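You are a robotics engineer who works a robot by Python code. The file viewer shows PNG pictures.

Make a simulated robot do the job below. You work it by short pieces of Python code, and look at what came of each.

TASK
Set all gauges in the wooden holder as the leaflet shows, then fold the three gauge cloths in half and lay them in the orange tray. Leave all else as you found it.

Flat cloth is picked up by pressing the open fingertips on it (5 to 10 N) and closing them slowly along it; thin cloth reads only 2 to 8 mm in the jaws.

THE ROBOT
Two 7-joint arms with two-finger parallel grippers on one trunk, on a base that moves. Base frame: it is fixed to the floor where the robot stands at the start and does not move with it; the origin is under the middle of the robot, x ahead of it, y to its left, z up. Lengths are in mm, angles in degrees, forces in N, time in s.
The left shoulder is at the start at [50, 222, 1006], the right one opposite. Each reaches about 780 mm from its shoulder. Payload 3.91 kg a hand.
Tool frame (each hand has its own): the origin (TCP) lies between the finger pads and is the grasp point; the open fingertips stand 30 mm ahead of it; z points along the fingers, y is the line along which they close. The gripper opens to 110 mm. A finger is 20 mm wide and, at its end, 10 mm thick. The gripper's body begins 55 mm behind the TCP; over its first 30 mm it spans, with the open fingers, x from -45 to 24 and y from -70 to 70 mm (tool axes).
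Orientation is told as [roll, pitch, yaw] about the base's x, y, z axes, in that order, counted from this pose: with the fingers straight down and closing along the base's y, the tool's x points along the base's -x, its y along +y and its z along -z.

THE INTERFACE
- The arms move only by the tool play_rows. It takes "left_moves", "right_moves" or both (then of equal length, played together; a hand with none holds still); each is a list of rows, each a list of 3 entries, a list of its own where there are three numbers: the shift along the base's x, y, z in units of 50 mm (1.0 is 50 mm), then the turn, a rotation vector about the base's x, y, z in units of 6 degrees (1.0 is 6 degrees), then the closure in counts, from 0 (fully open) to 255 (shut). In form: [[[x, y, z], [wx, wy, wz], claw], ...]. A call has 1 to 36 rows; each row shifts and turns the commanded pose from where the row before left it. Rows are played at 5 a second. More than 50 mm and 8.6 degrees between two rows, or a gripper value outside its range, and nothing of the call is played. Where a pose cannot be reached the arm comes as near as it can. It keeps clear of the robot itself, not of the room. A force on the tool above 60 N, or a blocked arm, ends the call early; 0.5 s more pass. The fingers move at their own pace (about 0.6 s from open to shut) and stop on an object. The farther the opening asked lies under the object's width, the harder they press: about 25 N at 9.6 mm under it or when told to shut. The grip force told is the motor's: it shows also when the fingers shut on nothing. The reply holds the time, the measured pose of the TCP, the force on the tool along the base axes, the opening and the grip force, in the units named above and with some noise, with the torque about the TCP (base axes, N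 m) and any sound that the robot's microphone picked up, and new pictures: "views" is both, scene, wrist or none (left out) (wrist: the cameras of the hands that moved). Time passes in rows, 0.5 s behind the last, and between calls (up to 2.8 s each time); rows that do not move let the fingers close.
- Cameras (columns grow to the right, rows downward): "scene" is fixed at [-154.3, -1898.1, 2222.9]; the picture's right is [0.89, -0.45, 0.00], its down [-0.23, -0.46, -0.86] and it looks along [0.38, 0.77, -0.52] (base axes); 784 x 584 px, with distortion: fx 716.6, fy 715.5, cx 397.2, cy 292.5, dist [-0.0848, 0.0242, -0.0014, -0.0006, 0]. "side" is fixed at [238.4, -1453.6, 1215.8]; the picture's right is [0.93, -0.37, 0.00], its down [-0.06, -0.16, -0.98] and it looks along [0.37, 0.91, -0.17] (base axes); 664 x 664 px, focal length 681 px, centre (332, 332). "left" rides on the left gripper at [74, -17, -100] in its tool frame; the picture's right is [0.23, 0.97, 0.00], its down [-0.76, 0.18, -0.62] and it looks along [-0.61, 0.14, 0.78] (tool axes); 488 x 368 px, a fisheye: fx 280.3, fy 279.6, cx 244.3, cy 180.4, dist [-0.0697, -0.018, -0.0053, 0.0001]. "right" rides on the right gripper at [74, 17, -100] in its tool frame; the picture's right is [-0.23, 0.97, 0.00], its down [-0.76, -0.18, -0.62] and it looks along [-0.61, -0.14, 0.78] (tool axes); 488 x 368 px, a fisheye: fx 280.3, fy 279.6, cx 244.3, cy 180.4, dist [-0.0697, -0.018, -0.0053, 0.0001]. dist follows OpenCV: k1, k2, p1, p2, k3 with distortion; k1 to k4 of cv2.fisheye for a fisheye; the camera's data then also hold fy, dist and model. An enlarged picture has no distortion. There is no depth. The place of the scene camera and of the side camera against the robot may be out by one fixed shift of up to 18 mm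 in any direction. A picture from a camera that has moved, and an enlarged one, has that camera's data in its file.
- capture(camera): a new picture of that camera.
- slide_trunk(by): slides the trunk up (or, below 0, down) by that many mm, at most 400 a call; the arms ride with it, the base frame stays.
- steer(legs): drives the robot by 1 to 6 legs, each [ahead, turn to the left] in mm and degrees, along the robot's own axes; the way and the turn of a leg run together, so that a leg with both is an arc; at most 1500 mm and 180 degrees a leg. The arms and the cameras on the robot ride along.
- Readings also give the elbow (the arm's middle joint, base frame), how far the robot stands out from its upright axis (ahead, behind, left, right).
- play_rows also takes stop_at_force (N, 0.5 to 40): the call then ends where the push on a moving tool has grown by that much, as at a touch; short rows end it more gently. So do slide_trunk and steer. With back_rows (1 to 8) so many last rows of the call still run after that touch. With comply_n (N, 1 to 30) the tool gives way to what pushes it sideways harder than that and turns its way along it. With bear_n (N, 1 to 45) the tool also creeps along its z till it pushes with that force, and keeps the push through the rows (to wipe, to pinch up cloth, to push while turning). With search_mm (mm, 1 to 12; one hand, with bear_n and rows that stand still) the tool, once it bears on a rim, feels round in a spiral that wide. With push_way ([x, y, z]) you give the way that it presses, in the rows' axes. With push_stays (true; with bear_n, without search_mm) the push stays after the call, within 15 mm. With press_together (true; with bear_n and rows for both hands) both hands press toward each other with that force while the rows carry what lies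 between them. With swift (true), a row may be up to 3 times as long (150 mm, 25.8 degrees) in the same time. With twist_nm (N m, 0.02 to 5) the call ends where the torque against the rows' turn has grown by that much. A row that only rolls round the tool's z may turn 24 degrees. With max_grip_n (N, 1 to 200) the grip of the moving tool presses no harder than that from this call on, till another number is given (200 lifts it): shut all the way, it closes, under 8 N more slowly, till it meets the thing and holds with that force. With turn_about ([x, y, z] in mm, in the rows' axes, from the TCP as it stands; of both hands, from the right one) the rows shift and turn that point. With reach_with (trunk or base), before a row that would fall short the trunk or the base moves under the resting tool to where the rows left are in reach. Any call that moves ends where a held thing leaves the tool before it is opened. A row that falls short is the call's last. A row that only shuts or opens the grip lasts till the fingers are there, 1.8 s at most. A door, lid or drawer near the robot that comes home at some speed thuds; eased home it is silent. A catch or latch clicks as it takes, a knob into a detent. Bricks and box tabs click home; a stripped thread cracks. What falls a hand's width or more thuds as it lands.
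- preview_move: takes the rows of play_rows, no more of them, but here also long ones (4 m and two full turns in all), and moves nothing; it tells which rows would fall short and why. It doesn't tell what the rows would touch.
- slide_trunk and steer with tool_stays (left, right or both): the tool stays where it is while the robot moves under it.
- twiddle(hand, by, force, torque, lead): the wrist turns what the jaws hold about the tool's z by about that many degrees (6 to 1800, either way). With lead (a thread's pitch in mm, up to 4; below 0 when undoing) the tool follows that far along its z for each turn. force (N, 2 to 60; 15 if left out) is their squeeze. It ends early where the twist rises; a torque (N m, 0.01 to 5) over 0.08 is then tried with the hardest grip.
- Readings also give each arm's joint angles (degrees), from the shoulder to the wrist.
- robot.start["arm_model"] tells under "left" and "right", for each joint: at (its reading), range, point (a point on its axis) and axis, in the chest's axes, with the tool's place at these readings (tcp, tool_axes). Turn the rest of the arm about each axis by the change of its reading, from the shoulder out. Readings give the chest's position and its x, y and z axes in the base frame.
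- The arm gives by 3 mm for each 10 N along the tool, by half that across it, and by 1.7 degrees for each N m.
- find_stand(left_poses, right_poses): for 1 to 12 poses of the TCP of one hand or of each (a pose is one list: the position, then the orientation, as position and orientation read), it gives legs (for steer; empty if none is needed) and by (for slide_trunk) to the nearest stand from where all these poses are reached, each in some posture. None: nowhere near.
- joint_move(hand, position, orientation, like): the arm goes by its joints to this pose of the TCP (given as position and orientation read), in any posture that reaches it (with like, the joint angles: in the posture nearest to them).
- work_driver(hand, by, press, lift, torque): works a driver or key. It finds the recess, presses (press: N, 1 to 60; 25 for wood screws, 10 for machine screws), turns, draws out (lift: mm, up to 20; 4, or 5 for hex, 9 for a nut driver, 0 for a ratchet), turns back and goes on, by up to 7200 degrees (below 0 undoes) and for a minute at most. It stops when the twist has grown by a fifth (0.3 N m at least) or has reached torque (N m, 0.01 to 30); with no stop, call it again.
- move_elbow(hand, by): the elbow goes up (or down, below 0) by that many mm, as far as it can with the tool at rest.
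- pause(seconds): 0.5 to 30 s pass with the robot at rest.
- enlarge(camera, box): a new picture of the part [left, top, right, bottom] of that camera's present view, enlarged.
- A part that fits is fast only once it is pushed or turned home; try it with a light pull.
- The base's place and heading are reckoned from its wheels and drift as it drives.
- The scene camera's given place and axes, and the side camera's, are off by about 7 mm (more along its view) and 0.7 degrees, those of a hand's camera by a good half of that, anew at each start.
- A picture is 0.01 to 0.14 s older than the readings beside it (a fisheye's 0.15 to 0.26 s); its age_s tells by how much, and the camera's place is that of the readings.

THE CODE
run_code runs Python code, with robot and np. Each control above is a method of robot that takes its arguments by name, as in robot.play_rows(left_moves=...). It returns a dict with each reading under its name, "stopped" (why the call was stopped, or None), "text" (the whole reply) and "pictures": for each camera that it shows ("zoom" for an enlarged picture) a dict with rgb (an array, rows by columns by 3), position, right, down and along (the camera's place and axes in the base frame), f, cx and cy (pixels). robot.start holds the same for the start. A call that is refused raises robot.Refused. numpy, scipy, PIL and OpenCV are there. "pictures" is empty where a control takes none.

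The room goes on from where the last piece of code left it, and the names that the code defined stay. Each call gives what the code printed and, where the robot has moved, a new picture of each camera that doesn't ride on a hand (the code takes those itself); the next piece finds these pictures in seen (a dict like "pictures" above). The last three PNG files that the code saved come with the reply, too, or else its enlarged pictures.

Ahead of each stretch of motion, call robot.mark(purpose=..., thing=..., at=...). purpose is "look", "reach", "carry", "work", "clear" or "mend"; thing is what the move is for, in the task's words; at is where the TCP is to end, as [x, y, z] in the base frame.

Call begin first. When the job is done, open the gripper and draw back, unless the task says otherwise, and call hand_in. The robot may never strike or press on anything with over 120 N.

Request:
begin()

```text
The code runs in /workdir/runs/start0.
t: 0.0
left_position: [292.3, 277.6, 1097.7]
left_orientation: [0.0, -0.1, 0.0]
left_ft_force: [0.0, 0.0, 0.0]
left_ft_torque: [0.0, 0.0, 0.0]
left_finger_gap: 110.0
left_grip_force: 0.1
left_joint angles: [2.7, 133.5, 31.8, 108.4, -37.1, 100.5, -144.4]
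left_elbow: [57.0, 431.0, 1219.0]
right_position: [341.5, -6.1, 1110.9]
right_orientation: [0.0, 0.0, 0.0]
right_ft_force: [0.0, 0.0, 0.0]
right_ft_torque: [0.0, 0.0, 0.0]
right_finger_gap: 110.0
right_grip_force: 0.2
right_joint angles: [145.4, 11.7, -103.9, 82.3, -36.6, 97.5, -112.5]
right_elbow: [222.0, -263.0, 1247.0]
trunk travel left (down, up): [-248.0, 234.0]
robot x, y, heading: [-0.6, 0.1, 0.2]
stands out: [390.0, 290.0, 510.0, 330.0]
chest position: [0.0, 0.0, 1006.3]
chest axes: [[1.0, 0.0, 0.0], [0.0, 1.0, 0.0], [0.0, 0.0, 1.0]]
at 0 s; pictures: scene, side
```

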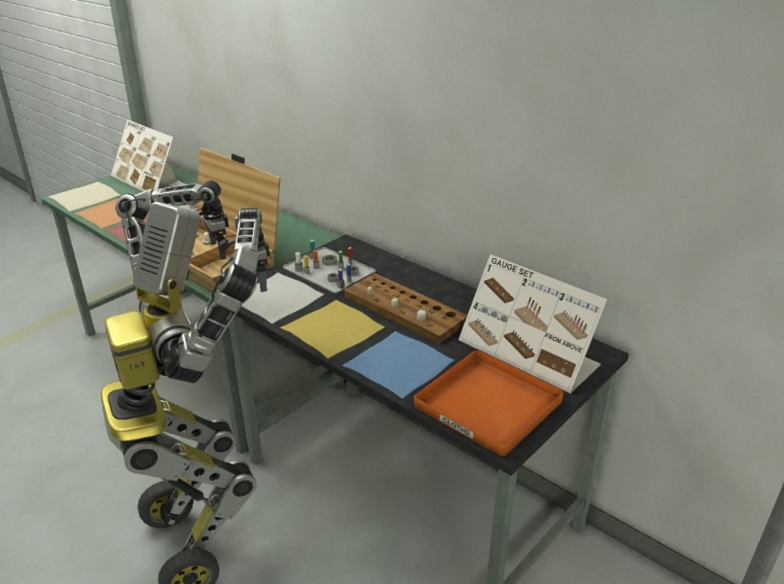

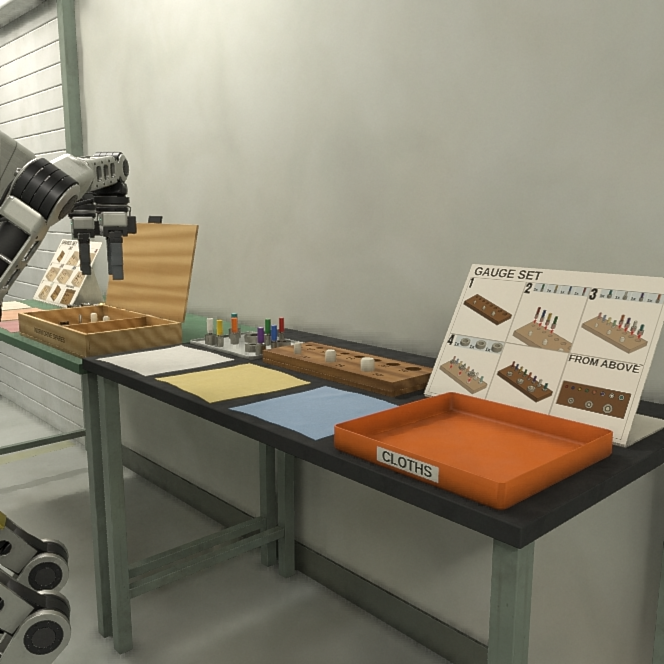

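```python
import cv2, json
from PIL import Image
print(robot.start.keys())
print(json.dumps(robot.start['arm_model'],default=str))
def save(p,name):
    Image.fromarray(p['rgb']).save(name)
r=robot.enlarge(camera='side',box=[420,250,664,450]); zl=r['pictures']['zoom']; save(zl,'a.png'); print({k:v for k,v in zl.items() if k!='rgb'}, zl['rgb'].shape)
r=robot.enlarge(camera='scene',box=[455,245,615,400]); save(r['pictures']['zoom'],'b.png')
r=robot.enlarge(camera='scene',box=[275,225,475,355]); save(r['pictures']['zoom'],'c.png')
```

```text
dict_keys(['stopped', 'text', 't', 'left_position', 'left_orientation', 'left_ft_force', 'left_ft_torque', 'left_finger_gap', 'left_grip_force', 'left_joint angles', 'left_elbow', 'right_position', 'right_orientation', 'right_ft_force', 'right_ft_torque', 'right_finger_gap', 'right_grip_force', 'right_joint angles', 'right_elbow', 'trunk travel left (down, up)', 'robot x, y, heading', 'stands out', 'chest position', 'chest axes', 'pictures', 'arm_model'])
{"left": {"at": [2.66, 133.46, 31.8, 108.39, -37.11, 100.46, -144.38], "range": [[-66.0, 170.0], [-23.0, 147.0], [-147.0, 147.0], [2.0, 144.0], [-164.0, 164.0], [-115.0, 115.0], [-172.0, 172.0]], "point": [[50.0, 157.8, 0.0], [50.0, 222.2, 0.0], [47.2, 287.0, 61.3], [57.1, 431.0, 212.9], [135.4, 389.7, 245.5], [291.8, 277.5, 281.4], [292.0, 277.5, 226.4]], "axis": [[0.0, -1.0, 0.0], [0.9989, 0.0, 0.0464], [0.0319, -0.7259, -0.6871], [0.555, 0.5845, -0.5918], [-0.7988, 0.573, -0.1833], [0.5826, 0.8128, 0.0016], [-0.0023, -0.0004, 1.0]], "slides": [false, false, false, false, false, false, false], "tcp": [292.3, 277.6, 91.4], "tool_axes": [[-1.0, 0.0003, -0.0023], [0.0003, 1.0, 0.0004], [0.0023, 0.0004, -1.0]]}, "right": {"at": [145.42, 11.66, -103.9, 82.33, -36.62, 97.55, -112.55], "range":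 [[-66.0, 170.0], [-23.0, 147.0], [-147.0, 147.0], [2.0, 144.0], [-164.0, 164.0], [-115.0, 115.0], [-172.0, 172.0]], "point": [[50.0, -157.8, 0.0], [50.0, -222.2, 0.0], [99.6, -240.3, 72.0], [221.6, -263.4, 240.5], [266.8, -185.5, 268.6], [341.4, -6.3, 294.5], [341.4, -6.3, 239.5]], "axis": [[0.0, -1.0, 0.0], [0.8234, 0.0, -0.5675], [0.5558, -0.202, 0.8064], [-0.7717, 0.2353, 0.5909], [0.3805, 0.9153, 0.1325], [-0.9234, 0.3839, -0.0005], [0.0009, 0.0008, -1.0]], "slides": [false, false, false, false, false, false, false], "tcp": [341.5, -6.1, 104.5], "tool_axes": [[-1.0, 0.0005, -0.0009], [0.0005, 1.0, 0.0008], [0.0009, 0.0008, -1.0]]}}
{'position': array([  238.4, -1453.6,  1215.8]), 'right': array([ 0.9284, -0.3716,  0.    ]), 'down': array([-0.0648, -0.1619, -0.9847]), 'along': array([ 0.3659,  0.9141, -0.1744]), 'f': 1854.3, 'cx': -239.5, 'cy': 283.0, 'age_s': 0.104} (664, 664, 3)
at 0 s; pictures: a.png, b.png, c.png
```

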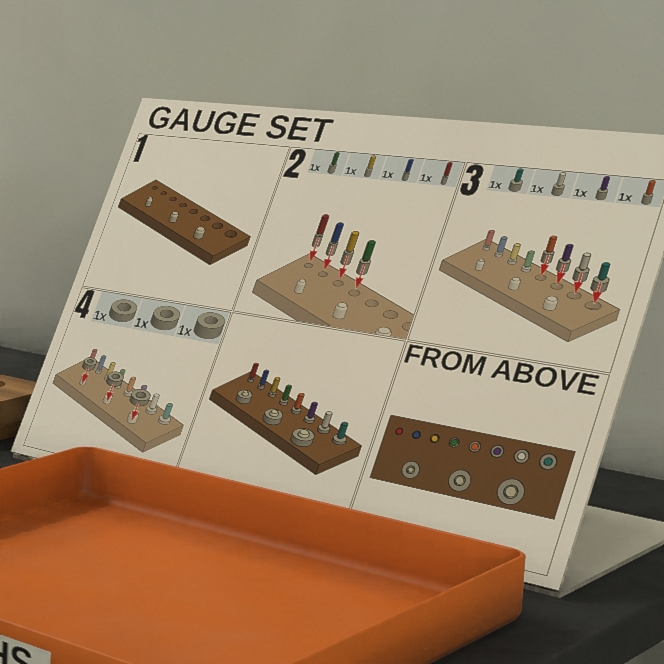

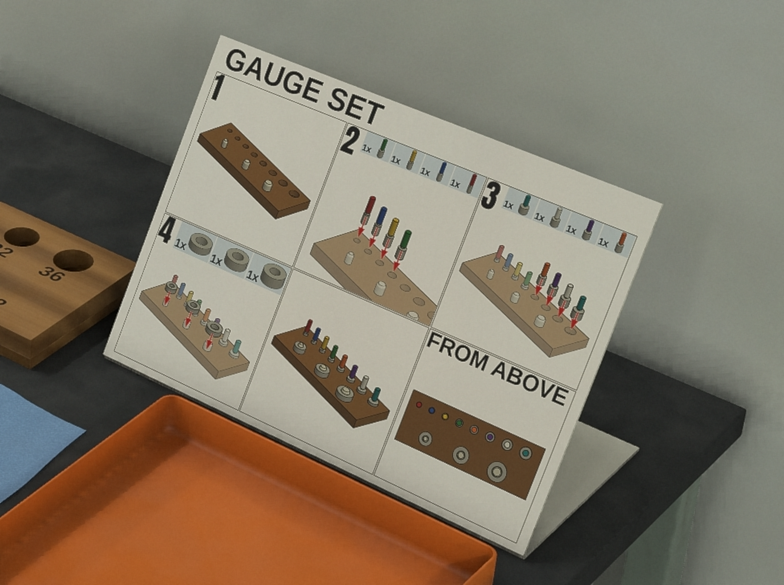

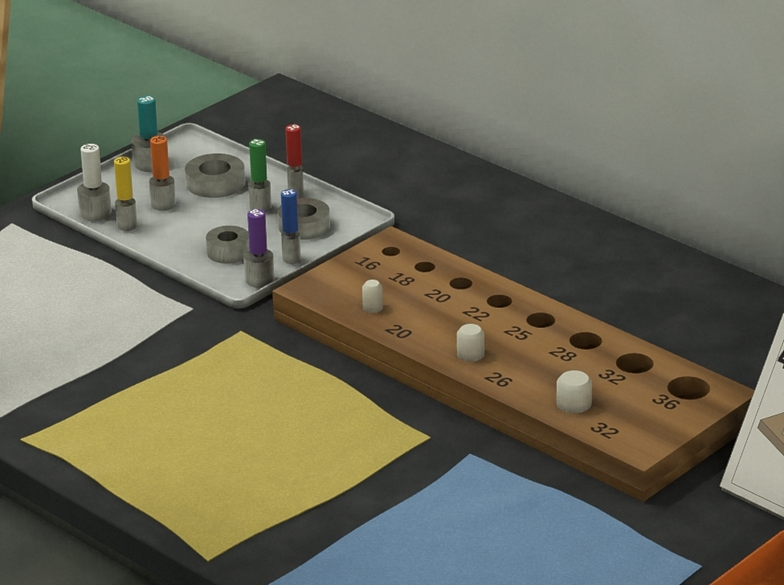

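```python
Z={}
def enl(cam,box,name=None):
    r=robot.enlarge(camera=cam,box=box); p=r['pictures']['zoom']
    if name: save(p,name+'.png'); Z[name]=p
    return p
enl('side',[505,275,664,375],'a')
enl('side',[430,325,650,435],'b')
enl('side',[185,290,305,375],'s_tray')
```

```text
at 0 s; pictures: a.png, b.png, s_tray.png
```

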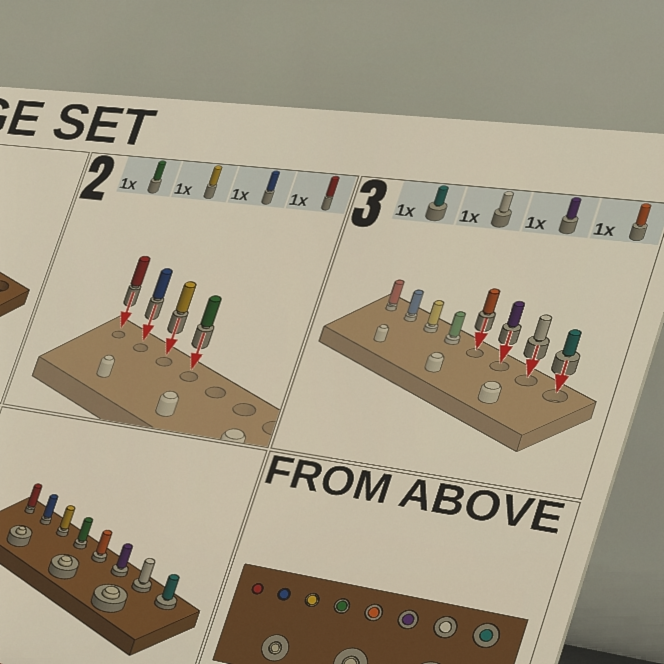

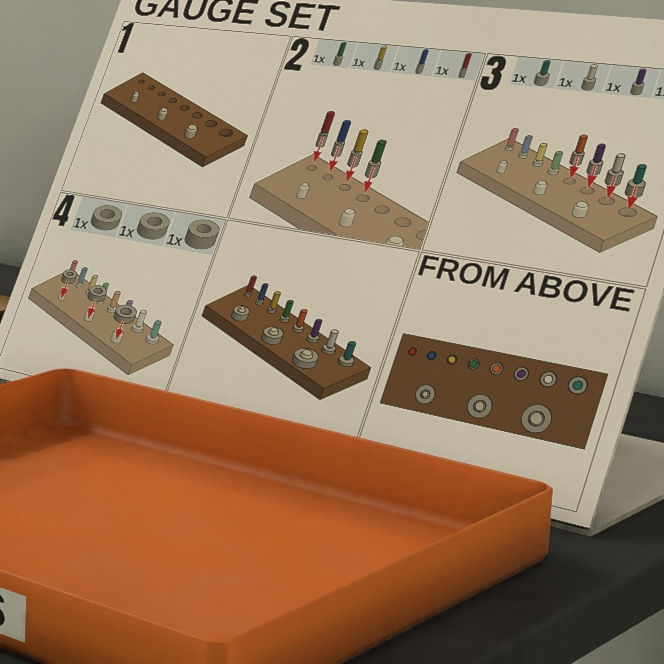

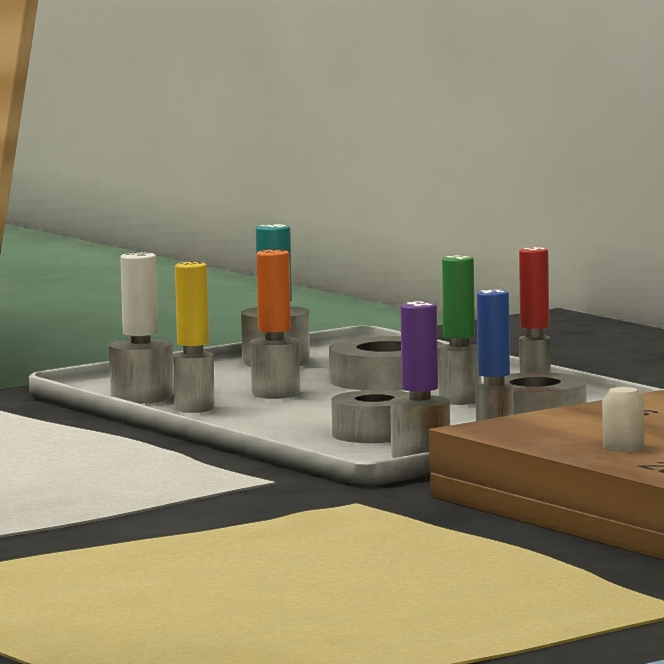

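```python
enl('scene',[278,232,384,311],'c_tray')
enl('scene',[340,262,470,352],'c_hold')
enl('side',[255,320,445,410],'s_hold')
```

```text
at 0 s; pictures: c_tray.png, c_hold.png, s_hold.png
```

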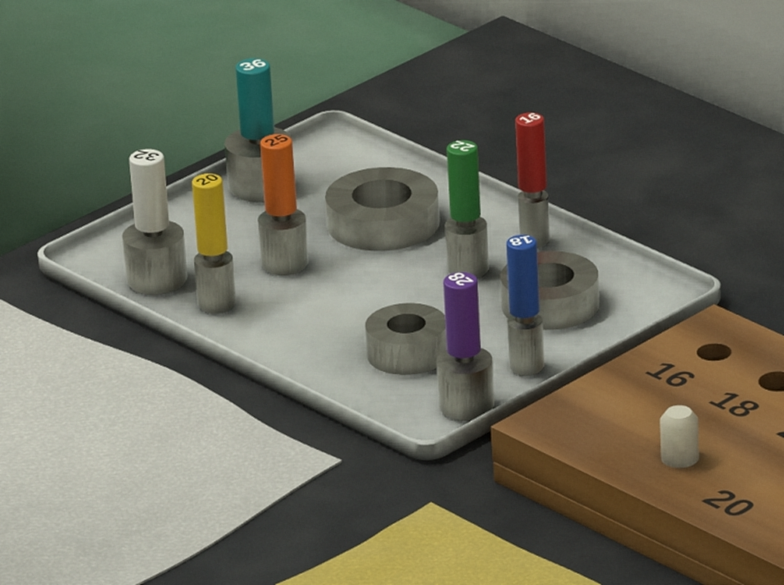

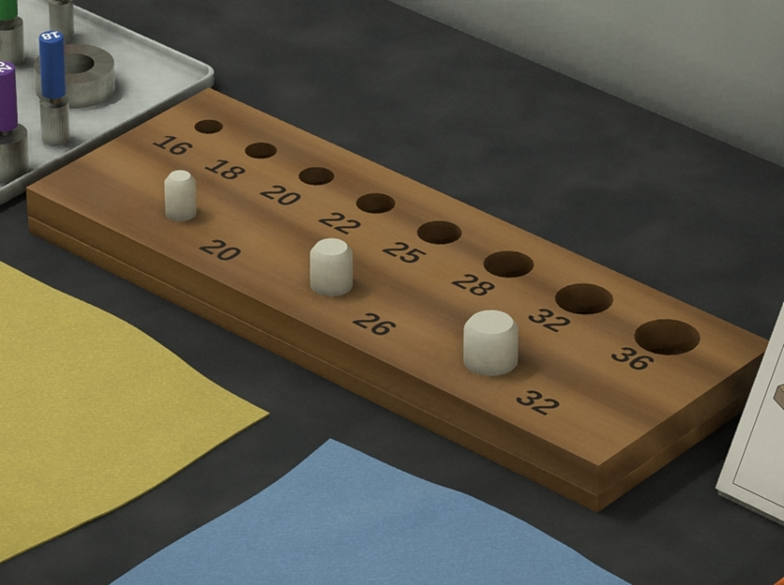

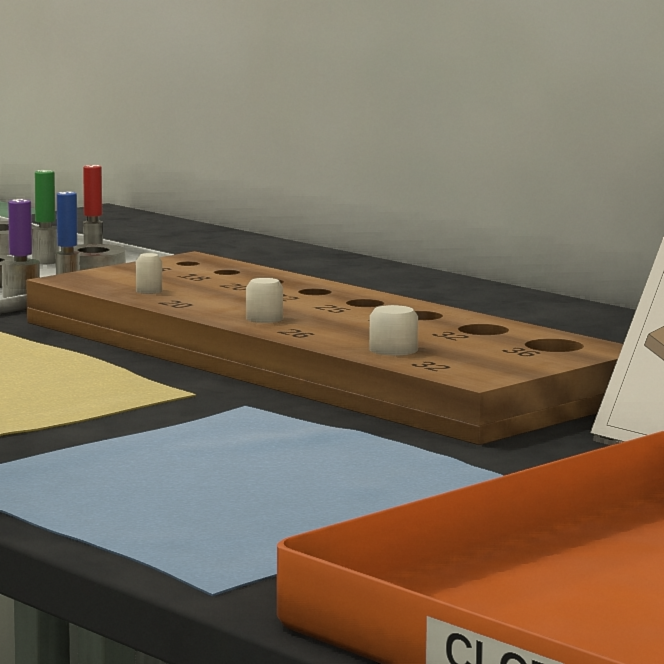

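```python
enl('scene',[30,110,290,305],'c_left')
enl('scene',[215,255,475,450],'c_cloth')
enl('side',[60,280,420,500],'s_cloth')
def ray(p,u,v):
    if 'dist' in p and p.get('dist') is not None:
        K=np.array([[p['f'],0,p['cx']],[0,p.get('fy',p['f']),p['cy']],[0,0,1.]])
        pt=np.array([[[u,v]]],float)
        if 'fish' in str(p.get('model','')):
            x,y=cv2.fisheye.undistortPoints(pt,K,np.array(p['dist'],float))[0,0]
        else:
            x,y=cv2.undistortPoints(pt,K,np.array(p['dist'],float))[0,0]
    else:
        x=(u-p['cx'])/p['f']; y=(v-p['cy'])/p.get('fy',p['f'])
    d=np.array(p['along'])+x*np.array(p['right'])+y*np.array(p['down'])
    return np.array(p['position'],float), d/np.linalg.norm(d)
def onz(p,u,v,z):
    o,d=ray(p,u,v); return o+d*(z-o[2])/d[2]
def tri(*obs):
    A=np.zeros((3,3));b=np.zeros(3);R=[]
    for p,u,v in obs:
        o,d=ray(p,u,v);M=np.eye(3)-np.outer(d,d);A+=M;b+=M@o;R.append((o,M))
    X=np.linalg.solve(A,b)
    return X,[round(float(np.linalg.norm(M@(X-o))),1) for o,M in R]
def proj(p,X):
    X=np.atleast_2d(np.array(X,float))-np.array(p['position'])
    c=np.stack([X@np.array(p['right']),X@np.array(p['down']),X@np.array(p['along'])],1)
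    if 'dist' in p and p.get('dist') is not None:
        K=np.array([[p['f'],0,p['cx']],[0,p.get('fy',p['f']),p['cy']],[0,0,1.]])
        if 'fish' in str(p.get('model','')):
            return cv2.fisheye.projectPoints(c.reshape(-1,1,3),np.zeros(3),np.zeros(3),K,np.array(p['dist'],float))[0].reshape(-1,2)
        return cv2.projectPoints(c.reshape(-1,1,3),np.zeros(3),np.zeros(3),K,np.array(p['dist'],float))[0].reshape(-1,2)
    return np.stack([p['f']*c[:,0]/c[:,2]+p['cx'],p.get('fy',p['f'])*c[:,1]/c[:,2]+p['cy']],1)
np.set_printoptions(precision=1,suppress=True)
c,s=Z['c_tray'],Z['s_tray']
tops={'white':((147,156),(139,255)),'yellow':((208,180),(191,263)),'orange':((276,141),(273,252)),'teal':((253,66),(273,226)),'green':((462,147),(458,257)),'red':((529,119),(534,249)),'blue':((521,241),(492,291)),'purple':((460,279),(418,304))}
for k,(a,b) in tops.items(): print(k,tri((c,*a),(s,*b)))
print('ringS',tri((c,406,323),(s,375,398)),'ringL',tri((c,382,193),(s,385,346)),'ringM',tri((c,549,273),(s,535,382)))
c,s=Z['c_hold'],Z['s_hold']
for k,a,b in [('c1',(27,189),(27,280)),('c1b',(28,232),(28,323)),('c2',(598,464),(482,391)),('c2b',(598,511),(483,444)),('c3',(208,88),(193,252)),('h16',(208.5,126.5),(188,264)),('h18',(260.5,150),(227,272)),('h25',(439,232),(365,303)),('h32',(584,298),(483,329)),('h36',(667,337),(554,345)),('p20',(180,176),(148,255)),('p26',(331,247),(264,280)),('p32',(490,322),(393,309)),('yc',(269,413),(196,394)),('bc',(330,439),(245,406))]:
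    print(k,tri((c,*a),(s,*b)))
print({k:v for k,v in robot.start['pictures']['scene'].items() if k!='rgb'})
```

```text
white (array([621.6, 499. , 904.1]), [16.3, 16.3])
yellow (array([640.1, 456.6, 905.2]), [15.9, 15.9])
orange (array([689. , 482.7, 904.4]), [16.6, 16.6])
teal (array([709.7, 570.1, 904.9]), [17.3, 17.3])
green (array([774.5, 429.2, 905.1]), [16.5, 16.5])
red (array([819.7, 442.5, 904.9]), [17.1, 17.1])
blue (array([760.5, 319.3, 905.3]), [15.5, 15.5])
purple (array([716.9, 297.7, 904.8]), [15.0, 15.0])
ringS (array([712.2, 365.2, 846. ]), [15.5, 15.5]) ringL (array([754.9, 503.4, 846.4]), [16.2, 16.2]) ringM (array([801. , 380.2, 845.6]), [15.8, 15.8])
c1 (array([702.6, 227.9, 857. ]), [14.5, 14.5])
c1b (array([703.9, 232.5, 823.1]), [14.6, 14.6])
c2 (array([ 866.6, -196.1,  858.9]), [13.0, 13.0])
c2b (array([ 869. , -194. ,  824.9]), [13.0, 13.0])
c3 (array([855.9, 290.6, 856.7]), [15.1, 15.1])
h16 (array([835.5, 246. , 856.7]), [15.1, 15.1])
h18 (array([851.5, 203.4, 857.4]), [15.0, 15.0])
h25 (array([904.5,  64.8, 857.6]), [14.3, 14.3])
h32 (array([944.9, -41.7, 858.3]), [13.7, 13.7])
h36 (array([ 966.7, -101.4,  858.6]), [13.6, 13.6])
p20 (array([773.8, 156.5, 884.4]), [13.9, 13.9])
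p26 (array([818. ,  39.6, 885.3]), [13.5, 13.5])
p32 (array([862.5, -75.7, 885.2]), [13.2, 13.2])
yc (array([746.9, -20.6, 825.4]), [12.7, 12.7])
bc (array([766.1, -60.9, 825.5]), [12.4, 12.4])
{'position': array([ -154.3, -1898.1,  2222.9]), 'right': array([ 0.9, -0.4,  0. ]), 'down': array([-0.2, -0.5, -0.9]), 'along': array([ 0.4,  0.8, -0.5]), 'f': 716.6, 'cx': 397.2, 'cy': 292.5, 'fy': 715.5, 'dist': array([-0.1,  0. , -0. , -0. ,  0. ]), 'model': 'radial', 'age_s': 0.119}
at 0 s; pictures: c_left.png, c_cloth.png, s_cloth.png
```

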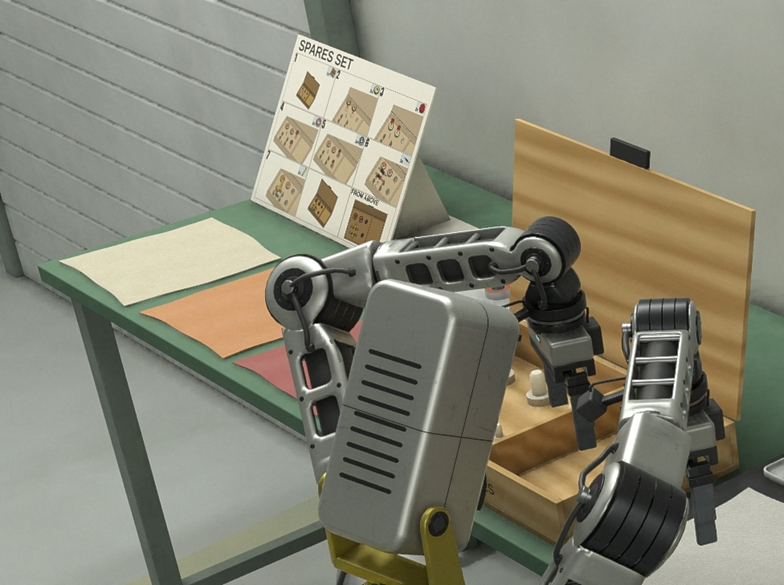

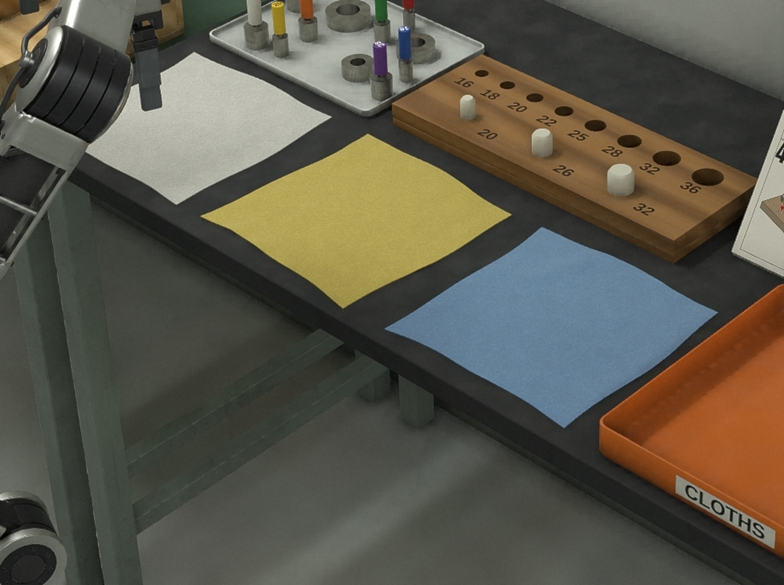

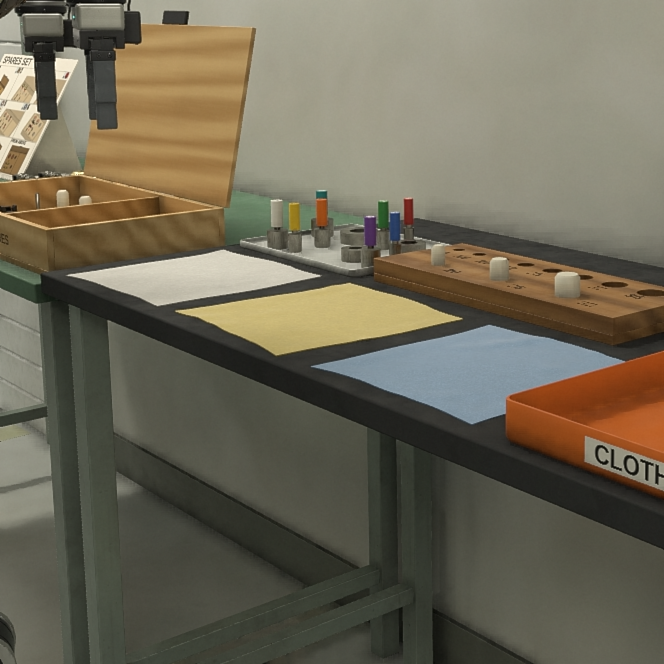

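```python
def cap(cam,name=None):
    r=robot.capture(camera=cam); p=r['pictures'][cam]
    if name: 
        Z[name]=p
        Image.fromarray(p['rgb']).resize((p['rgb'].shape[1]*2,p['rgb'].shape[0]*2),Image.LANCZOS).save(name+'.png')
    return p
p=cap('left','l0');q=cap('right','r0')
np.set_printoptions(precision=4,suppress=True)
print({k:v for k,v in q.items() if k!='rgb'})
enl('side',[60,190,170,300],'s_grip')
```

```text
{'position': array([ 268.4,   11.4, 1210.8]), 'right': array([0.2274, 0.9738, 0.0013]), 'down': array([ 0.7617, -0.1787,  0.6229]), 'along': array([ 0.6068, -0.1406, -0.7824]), 'f': 280.3, 'cx': 244.3, 'cy': 180.4, 'fy': 279.6, 'dist': array([-0.0697, -0.018 , -0.0053,  0.0001]), 'model': 'fisheye', 'age_s': 0.179}
at 0 s; pictures: l0.png, r0.png, s_grip.png
```

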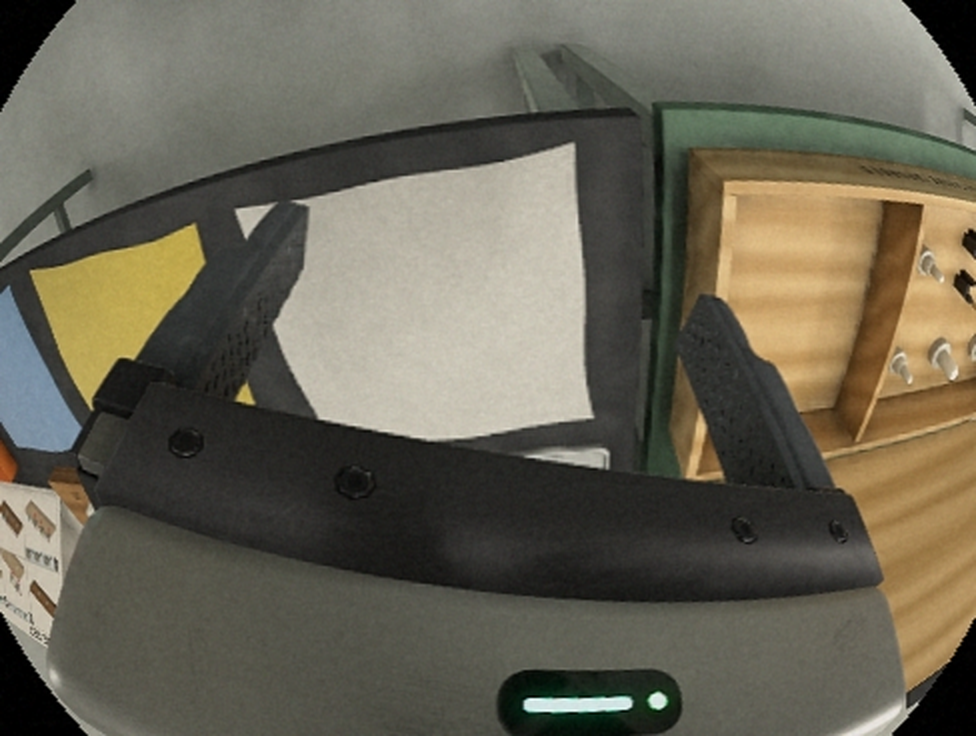

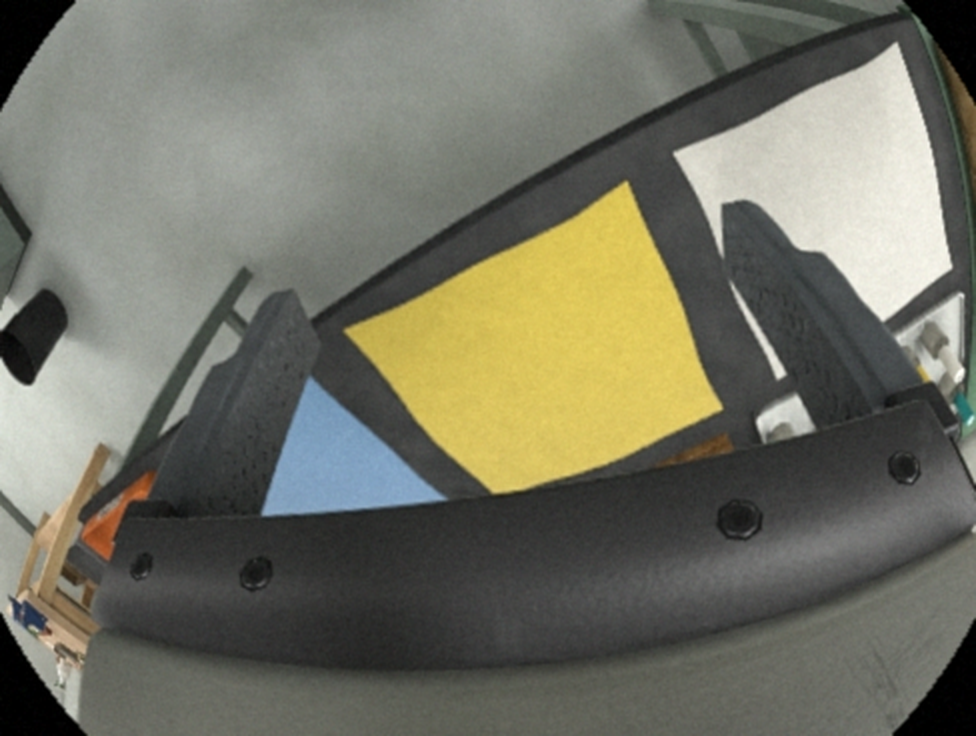

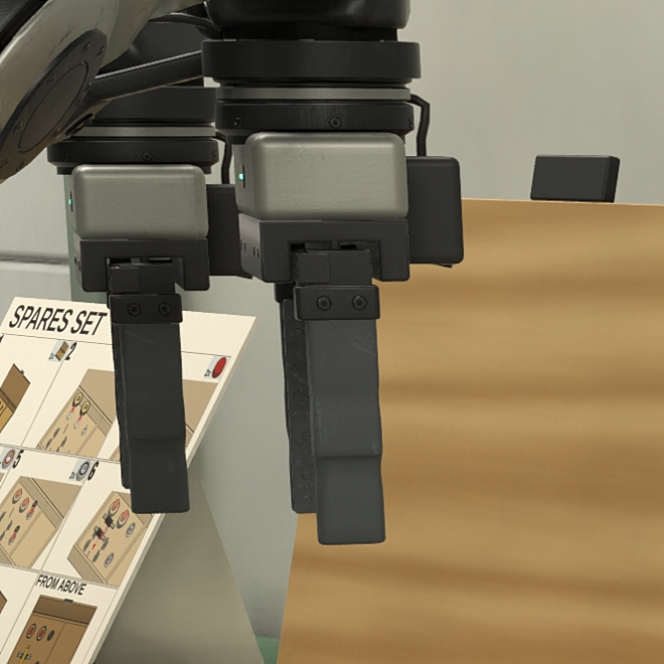

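```python
from scipy.optimize import least_squares
from scipy.spatial.transform import Rotation as Rot
np.set_printoptions(precision=1,suppress=True)
OBS=[]  # (name, camkey, pic, u, v, sigma px)
def add(cam,pic,d,sc=1,sig=1.0):
    for k,(u,v) in d.items():
        OBS.append((k,cam,Z[pic],(u+.5)/sc-.5,(v+.5)/sc-.5,sig))
add('left','l0',dict(wFL=(575,143),wBL=(593,417),wFR=(235,209),yFL=(196,224),yFR=(31,270)),2,0.7)
add('right','r0',dict(wFL=(898,43),wFR=(674,152),wBL=(951,269),wBR=(778,379),yFL=(627,181),yFR=(345,330),yBL=(722,408),bFL=(310,377)),2,0.7)
add('scene','c_cloth',dict(wBL=(193,53),wBR=(331,118),wFR=(177,204),yBL=(368,134),yBR=(512,214),yFR=(343,308),yFL=(201,216),bBL=(541,227),bBR=(717,313),bFR=(564,427),bFL=(385,328)))
add('side','s_cloth',dict(wFL=(67,276),wBL=(221,250),wBR=(321,275),wFR=(158,305),yFL=(176,311),yBL=(349,283),yBR=(462,319),yFR=(277,354),bFL=(311,367),bBL=(491,325),bFR=(472,423)))
add('scene','c_tray',{k:a for k,(a,b) in tops.items()}); add('side','s_tray',{k:b for k,(a,b) in tops.items()})
add('scene','c_tray',dict(rS=(406,323),rL=(382,193),rM=(549,273)));add('side','s_tray',dict(rS=(375,398),rL=(385,346),rM=(535,382)))
H=[('c1',(27,189),(27,280)),('c2',(598,464),(482,391)),('c2b',(598,511),(483,444)),('c3',(208,88),(193,252)),('h16',(208.5,126.5),(188,264)),('h18',(260.5,150),(227,272)),('h25',(439,232),(365,303)),('h32',(584,298),(483,329)),('h36',(667,337),(554,345)),('p20',(180,176),(148,255)),('p26',(331,247),(264,280)),('p32',(490,322),(393,309))]
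add('scene','c_hold',{k:a for k,a,b in H}); add('side','s_hold',{k:b for k,a,b in H})
add('side','s_grip',dict(fR=(352,544),fL=(161,513)),sig=3)
add('scene','c_left',dict(fR=(707,543),fL=(588,449)),sig=2)
KNOWN={'fR':(np.array([341.5,-6.1-65,1080.9]),1.5),'fL':(np.array([292.3,277.6-65,1067.7]),1.5)}
def frame(p): return np.stack([p['right'],p['down'],p['along']],1).astype(float)
def orth(M):
    U,_,Vt=np.linalg.svd(M); return U@Vt
def bundle(OBS,KNOWN,flat=None):
    names=sorted({o[0] for o in OBS}); cams=sorted({o[1] for o in OBS})
    pre=[]
    for k,c,p,u,v,s in OBS:
        o,d=ray(p,u,v); F=orth(frame(p)) if c in('scene','side') else p.get('F',orth(frame(p)))
        pre.append((names.index(k),cams.index(c),o,F,F.T@d,s/p['f']))
    X0=[]
    for k in names:
        ob=[(p,u,v) for kk,c,p,u,v,s in OBS if kk==k]
        X0.append(tri(*ob)[0] if len(ob)>1 else onz(*ob[0],810))
    nc=len(cams)
    def res(x):
        C=x[:6*nc].reshape(-1,6); sh=x[6*nc:6*nc+3]; zt=x[6*nc+3]; X=x[6*nc+4:].reshape(-1,3); r=[]
        Rs=[Rot.from_rotvec(np.radians(c[3:])).as_matrix() for c in C]
        for i,j,o,F,dc,s in pre:
            oo=o+F@C[j,:3]+(sh if cams[j] in('scene','side') else 0); d=F@Rs[j]@dc
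            w=X[i]-oo; r+=list(np.cross(w/np.linalg.norm(w),d)/s)
        for j,c in enumerate(cams):
            st,sr=(5,0.45) if c in('scene','side') else (2.5,0.25)
            r+=list(C[j,:3]/st)+list(C[j,3:]/sr)
        r+=list(sh/8)
        for k,(P,s) in KNOWN.items(): r+=list((X[names.index(k)]-P)/s)
        for k in flat or []: r.append((X[names.index(k),2]-zt)/0.7)
        return np.array(r)
    x0=np.r_[np.zeros(6*nc+3),810,np.ravel(X0)]
    s=least_squares(res,x0,loss='soft_l1')
    x=s.x; print('cost',s.cost,'n',len(s.fun),'zt',x[6*nc+3],'shift',x[6*nc:6*nc+3])
    C={c:x[6*j:6*j+6] for j,c in enumerate(cams)}
    for i,o in enumerate(OBS):
        e=np.linalg.norm(s.fun[3*i:3*i+3])
        if e>2: print('  res',o[0],o[1],round(e,1))
    return dict(zip(names,x[6*nc+4:].reshape(-1,3))),C,x[6*nc:6*nc+3]
flat=[a+b for a in 'wyb' for b in('FL','FR','BL','BR')]
P,C,SH=bundle(OBS,KNOWN,flat)
for c in C: print(c,np.round(C[c],2).tolist())
d=P['h16']-P['h36']; TH=np.degrees(np.arctan2(-d[0],d[1])); print(TH)
def uv(X,th=None):
    a=np.radians(TH if th is None else th); return np.array([X[0]*np.cos(a)+X[1]*np.sin(a),-X[0]*np.sin(a)+X[1]*np.cos(a),X[2]])
for k in P: print(k,P[k],uv(P[k]))
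```

```text
cost 38.88887363732991 n 300 zt 840.5036002726113 shift [  0.8 -12.6  -0.5]
  res bFL right 8.6
  res wBL side 2.0
left [-0.0, 1.6, -0.51, -0.01, -0.11, -0.6]
right [-1.75, -0.5, 10.12, -0.0, -0.46, -0.23]
scene [-0.21, 1.16, 3.29, -0.34, 0.7, 0.55]
side [1.39, -1.48, -9.5, -0.1, -0.11, -0.18]
20.89918162442441
bBL [ 757.6 -130.1  840.4] [ 661.3 -391.8  840.4]
bBR [ 849.9 -361.8  840.5] [ 664.9 -641.2  840.5]
bFL [ 523.5 -219.2  840. ] [ 410.9 -391.6  840. ]
bFR [ 615.9 -452.7  840.6] [ 413.9 -642.6  840.6]
blue [753.1 238.1 917.5] [788.5 -46.2 917.5]
c1 [696.  149.  871.1] [ 703.3 -109.1  871.1]
c2 [ 854.9 -259.9  871.8] [ 705.9 -547.8  871.8]
c2b [ 856.6 -258.9  839.2] [ 707.9 -547.4  839.2]
c3 [845.3 208.7 870.6] [ 864.2 -106.5  870.6]
fL [ 292.1  212.9 1067.9] [ 348.8   94.7 1067.9]
fR [ 341.1  -70.6 1081.1] [ 293.5 -187.6 1081.1]
green [767.  343.8 917.4] [839.2  47.6 917.4]
h16 [825.3 166.  870.5] [ 830.3 -139.3  870.5]
h18 [840.8 125.  871.1] [ 830.1 -183.1  871.1]
h25 [892.3  -8.5 870.9] [ 830.5 -326.2  870.9]
h32 [ 931.6 -111.   871.2] [ 830.7 -436.   871.2]
h36 [ 953.  -168.4  871.2] [ 830.3 -497.3  871.2]
orange [684.1 395.7 916.9] [780.2 125.6 916.9]
p20 [765.4  80.7 897.3] [ 743.9 -197.7  897.3]
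p26 [808.2 -32.  897.9] [ 743.6 -318.2  897.9]
p32 [ 851.4 -143.2  897.5] [ 744.3 -437.5  897.5]
purple [710.6 217.5 917.1] [741.4 -50.3 917.1]
rL [747.5 413.3 861.1] [845.8 119.5 861.1]
rM [792.  294.8 860.2] [845.   -7.1 860.2]
rS [705.7 280.8 860.6] [759.4  10.6 860.6]
red [811.  356.4 917.2] [884.8  43.7 917.2]
teal [704.5 479.5 917.5] [829.1 196.6 917.5]
wBL [538.1 432.1 841. ] [656.8 211.8 841. ]
wBR [635.3 202.4 840.6] [665.7 -37.5 840.6]
wFL [306.  337.8 840.3] [406.4 206.4 840.3]
wFR [402.9 106.5 840.6] [414.4 -44.2 840.6]
white [618.6 411.7 916.7] [724.8 163.9 916.7]
yBL [659.8 144.2 840.6] [ 667.8 -100.6  840.6]
yBR [737.9 -91.2 840.4] [ 656.8 -348.5  840.4]
yFL [420.1  70.  840.5] [417.5 -84.4 840.5]
yFR [ 496.6 -167.2  840.5] [ 404.3 -333.4  840.5]
yellow [636.5 370.8 917.8] [726.9 119.4 917.8]
at 0 s; pictures: none, as the robot has not moved
```

```python
OBS=[o for o in OBS if not(o[0]=='bFL' and o[1]=='right')]
P,C,SH=bundle(OBS,KNOWN,flat)
for c in C: print(c,np.round(C[c],2).tolist())
d=P['h16']-P['h36']; TH=np.degrees(np.arctan2(-d[0],d[1])); print(TH)
for k in P: print(k,P[k],uv(P[k]))
p=enl('right',[150,60,390,260],'rz1'); print({k:v for k,v in p.items() if k!='rgb'},p['rgb'].shape)
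enl('right',[320,5,488,225],'rz2')
enl('left',[100,50,330,240],'lz1');
```

```text
cost 26.404131453923455 n 297 zt 840.2525763669963 shift [ -0.8 -16.   -1.6]
left [0.04, 1.55, -0.46, -0.02, -0.07, -0.61]
right [-1.62, -0.19, 10.86, -0.03, -0.35, -0.36]
scene [0.07, 2.13, 2.94, -0.27, 0.71, 0.65]
side [0.6, -1.76, -7.78, -0.07, -0.06, -0.14]
20.726660254763352
bBL [ 757.3 -131.5  840.1] [ 661.8 -391.   840.1]
bBR [ 849.1 -364.   840.3] [ 665.3 -640.9  840.3]
bFL [ 521.6 -222.7  840.1] [ 409.  -392.9  840.1]
bFR [ 615.  -454.6  840.3] [ 414.3 -642.9  840.3]
blue [753.6 237.9 917.4] [789.  -44.2 917.4]
c1 [696.2 148.7 870.9] [ 703.8 -107.4  870.9]
c2 [ 854.3 -261.8  871.5] [ 706.4 -547.2  871.5]
c2b [ 856.1 -260.7  838.9] [ 708.4 -546.8  838.9]
c3 [845.8 208.3 870.4] [ 864.8 -104.5  870.4]
fL [ 292.1  212.9 1067.9] [ 348.6   95.8 1067.9]
fR [ 341.   -70.6 1081. ] [ 294.  -186.8 1081. ]
green [767.7 344.  917.3] [839.7  50.  917.3]
h16 [825.7 165.5 870.3] [ 830.8 -137.4  870.3]
h18 [841.1 124.4 870.8] [ 830.7 -181.4  870.8]
h25 [892.3  -9.7 870.6] [ 831.1 -324.8  870.6]
h32 [ 931.5 -112.6  870.9] [ 831.3 -434.9  870.9]
h36 [ 952.7 -170.1  870.9] [ 830.8 -496.3  870.9]
orange [684.8 396.1 916.9] [780.7 128.1 916.9]
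p20 [765.6  79.9 897. ] [ 744.4 -196.2  897. ]
p26 [808.2 -33.2 897.6] [ 744.1 -317.1  897.6]
p32 [ 851.2 -144.8  897.2] [ 744.9 -436.6  897.2]
purple [711.  217.3 917. ] [741.9 -48.4 917. ]
rL [748.3 413.9 860.9] [846.3 122.2 860.9]
rM [792.6 294.8 860. ] [845.6  -4.8 860. ]
rS [706.2 280.9 860.4] [759.9  12.8 860.4]
red [811.7 356.5 917.1] [885.4  46.2 917.1]
teal [705.3 480.2 917.4] [829.6 199.5 917.4]
wBL [538.3 432.8 840.8] [656.7 214.3 840.8]
wBR [635.8 203.3 840.3] [666.6 -34.9 840.3]
wFL [306. 338. 840.] [405.8 207.8 840. ]
wFR [403.1 106.7 840.4] [414.8 -42.8 840.4]
white [619.3 412.4 916.7] [725.2 166.5 916.7]
yBL [660.3 144.9 840.2] [668.8 -98.1 840.2]
yBR [737.7 -92.4 840.2] [ 657.2 -347.5  840.2]
yFL [420.3  70.3 840.2] [418.  -83.  840.2]
yFR [ 496.9 -166.8  840.1] [ 405.7 -331.9  840.1]
yellow [637.1 371.3 917.7] [727.3 121.8 917.7]
{'position': array([ 268.4,   11.4, 1210.8]), 'right': array([0.2, 1. , 0. ]), 'down': array([ 0.8, -0.2,  0.6]), 'along': array([ 0.6, -0.1, -0.8]), 'f': 470.2, 'cx': 181.2, 'cy': 291.8, 'age_s': 0.179} (488, 488, 3)
at 0 s; pictures: rz1.png, rz2.png, lz1.png
```

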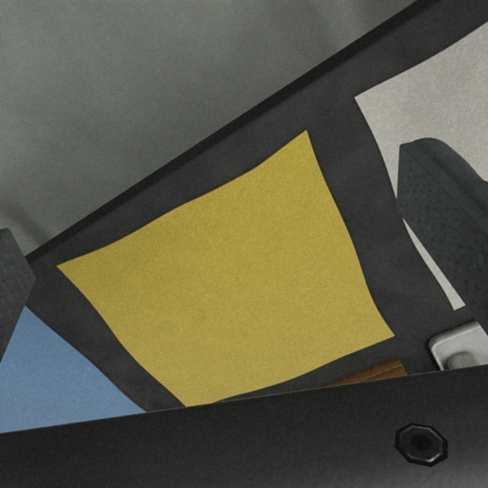

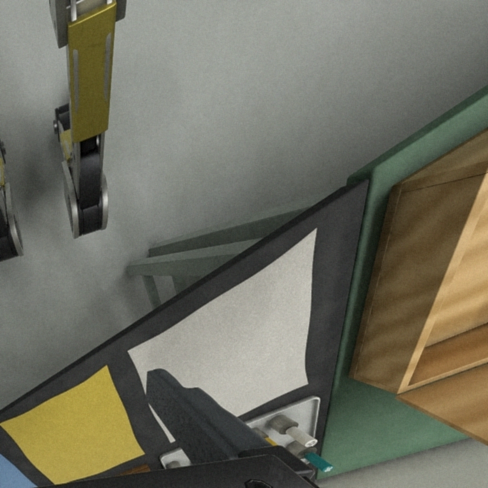

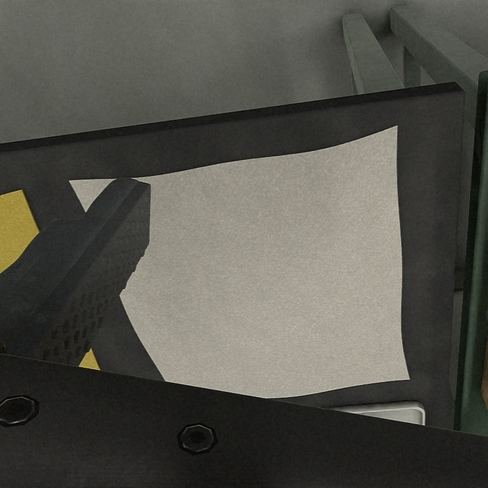

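```python
def corr(p,cam):
    q=dict(p); F=orth(frame(p)); c=C[cam]
    q['position']=np.array(p['position'])+F@c[:3]+(SH if cam in('scene','side') else 0)
    F2=F@Rot.from_rotvec(np.radians(c[3:])).as_matrix()
    q['right'],q['down'],q['along']=F2.T
    return q
enl('scene',[400,330,640,510],'c_or'); enl('side',[320,370,664,560],'s_or'); enl('scene',[90,300,400,584],'c_legs')
S0=corr(robot.start['pictures']['scene'],'scene'); D0=corr(robot.start['pictures']['side'],'side')
for k,(u,v) in dict(FR=(511,471),BR=(627,354),BL=(346,234)).items(): print(k,uv(onz(S0,u,v,840)))
print('FL',uv(onz(corr(Z['lz1'],'left'),463,90,840)))
print('leg',uv(onz(S0,255,463,0)),uv(onz(S0,355,397,0)),uv(onz(S0,580,531,0)),uv(onz(D0,124,651,0)))
```

```text
FR [  381.1 -1054.3   840. ]
BR [ 1063.6 -1045.1   840. ]
BL [1066.7  253.6  840. ]
FL [388.2 252.9 840. ]
leg [422.5 208.2   0. ] [1024.7  198.8    0. ] [ 1023.2 -1025.      0. ] [433.1 199.5   0. ]
at 0 s; pictures: c_or.png, s_or.png, c_legs.png
```

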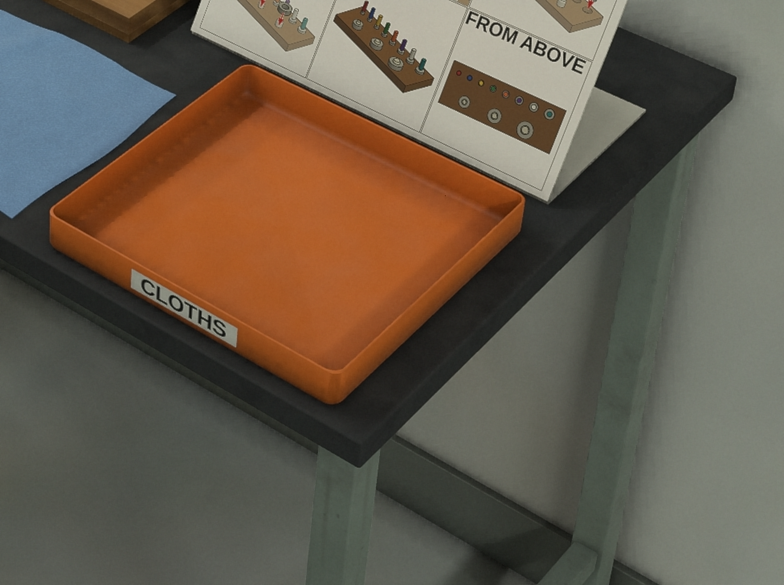

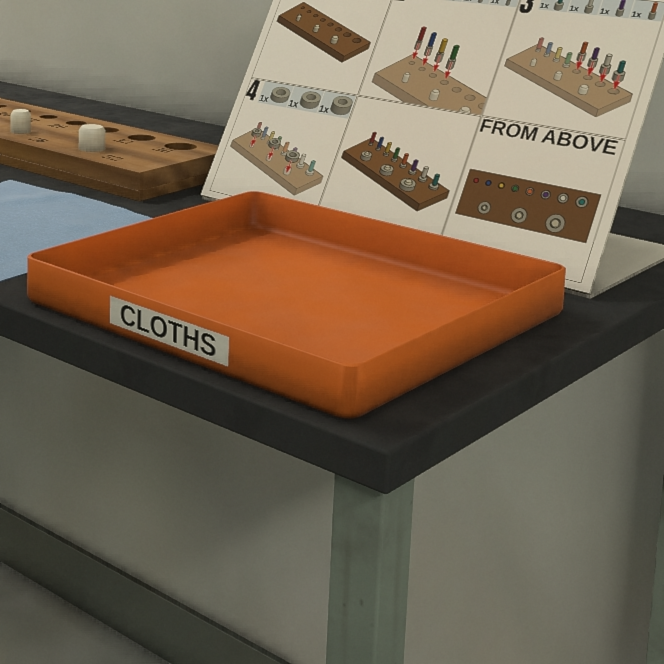

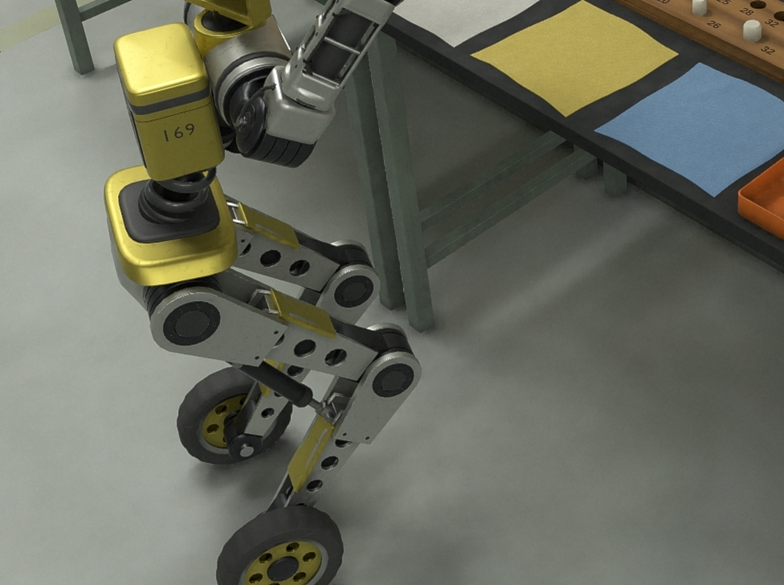

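```python
def ony(p,u,v,y):
    o,d=ray(p,u,v); return o+d*(y-o[1])/d[1]
L=corr(Z['c_legs'],'scene')
X,e=tri((L,396,378),(D0,41,637)); print('knee R',X,e)
print('knee L',tri((L,355,290),(D0,47,572)))
for y in(-120,-160,-200): print(y,'hip',ony(L,188,322,y),'pelvis front',ony(L,236,252,y),'torso FB',ony(L,222,165,y),'torso FT',ony(L,205,65,y),'wheel',ony(L,283,568,y))
a,b=corr(Z['c_or'],'scene'),corr(Z['s_or'],'side')
for k,p1,p2 in [('FL',(51,211),(28,257)),('BL',(247,65),(254,191)),('BR',(524,197),(565,267)),('FR',(336,372),(351,366))]:
    X,e=tri((a,*p1),(b,*p2)); print(k,uv(X),e)
a,b=S0,D0
for k,p1,p2 in [('leafTL',(489,254),(471,264)),('leafBL',(458,340),(424,394)),('leafBR',(571,394),(625,446)),('lidTR',(280,177),(198,225)),('lidBR',(275,266),(184,322))]:
    X,e=tri((a,*p1),(b,*p2)); print(k,uv(X),e)
enl('scene',[90,170,300,420],'c_body');
```

```text
knee R [ 160.5 -175.7  416.4] [3.8, 3.8]
knee L (array([163.1,  64.3, 418.6]), [2.9, 2.9])
-120 hip [-124.  -120.   630.6] pelvis front [ -33.3 -120.   735.3] torso FB [ -25.1 -120.   900.9] torso FT [ -17.6 -120.  1076.7] wheel [ -75.6 -120.     8.3]
-160 hip [-124.7 -160.   666. ] pelvis front [ -36.  -160.   768.4] torso FB [ -28.  -160.   930.3] torso FT [ -20.7 -160.  1102.2] wheel [ -77.4 -160.    57.6]
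-200 hip [-125.4 -200.   701.4] pelvis front [ -38.7 -200.   801.5] torso FB [ -30.9 -200.   959.7] torso FT [ -23.7 -200.  1127.7] wheel [ -79.1 -200.   106.9]
FL [ 412.2 -691.9  876.1] [1.0, 1.0]
BL [ 711.6 -693.7  878.8] [0.1, 0.1]
BR [  717.  -1005.3   876.5] [0.2, 0.2]
FR [  412.1 -1006.    876.6] [0.7, 0.7]
leafTL [ 911.9 -581.3 1104.4] [0.0, 0.0]
leafBL [ 758.5 -586.6  844.3] [0.8, 0.8]
leafBR [  760.2 -1010.    842.9] [2.3, 2.3]
lidTR [ 780.9  304.6 1174.5] [0.7, 0.7]
lidBR [620.  156.2 914.9] [14.3, 14.3]
at 0 s; pictures: c_body.png
```

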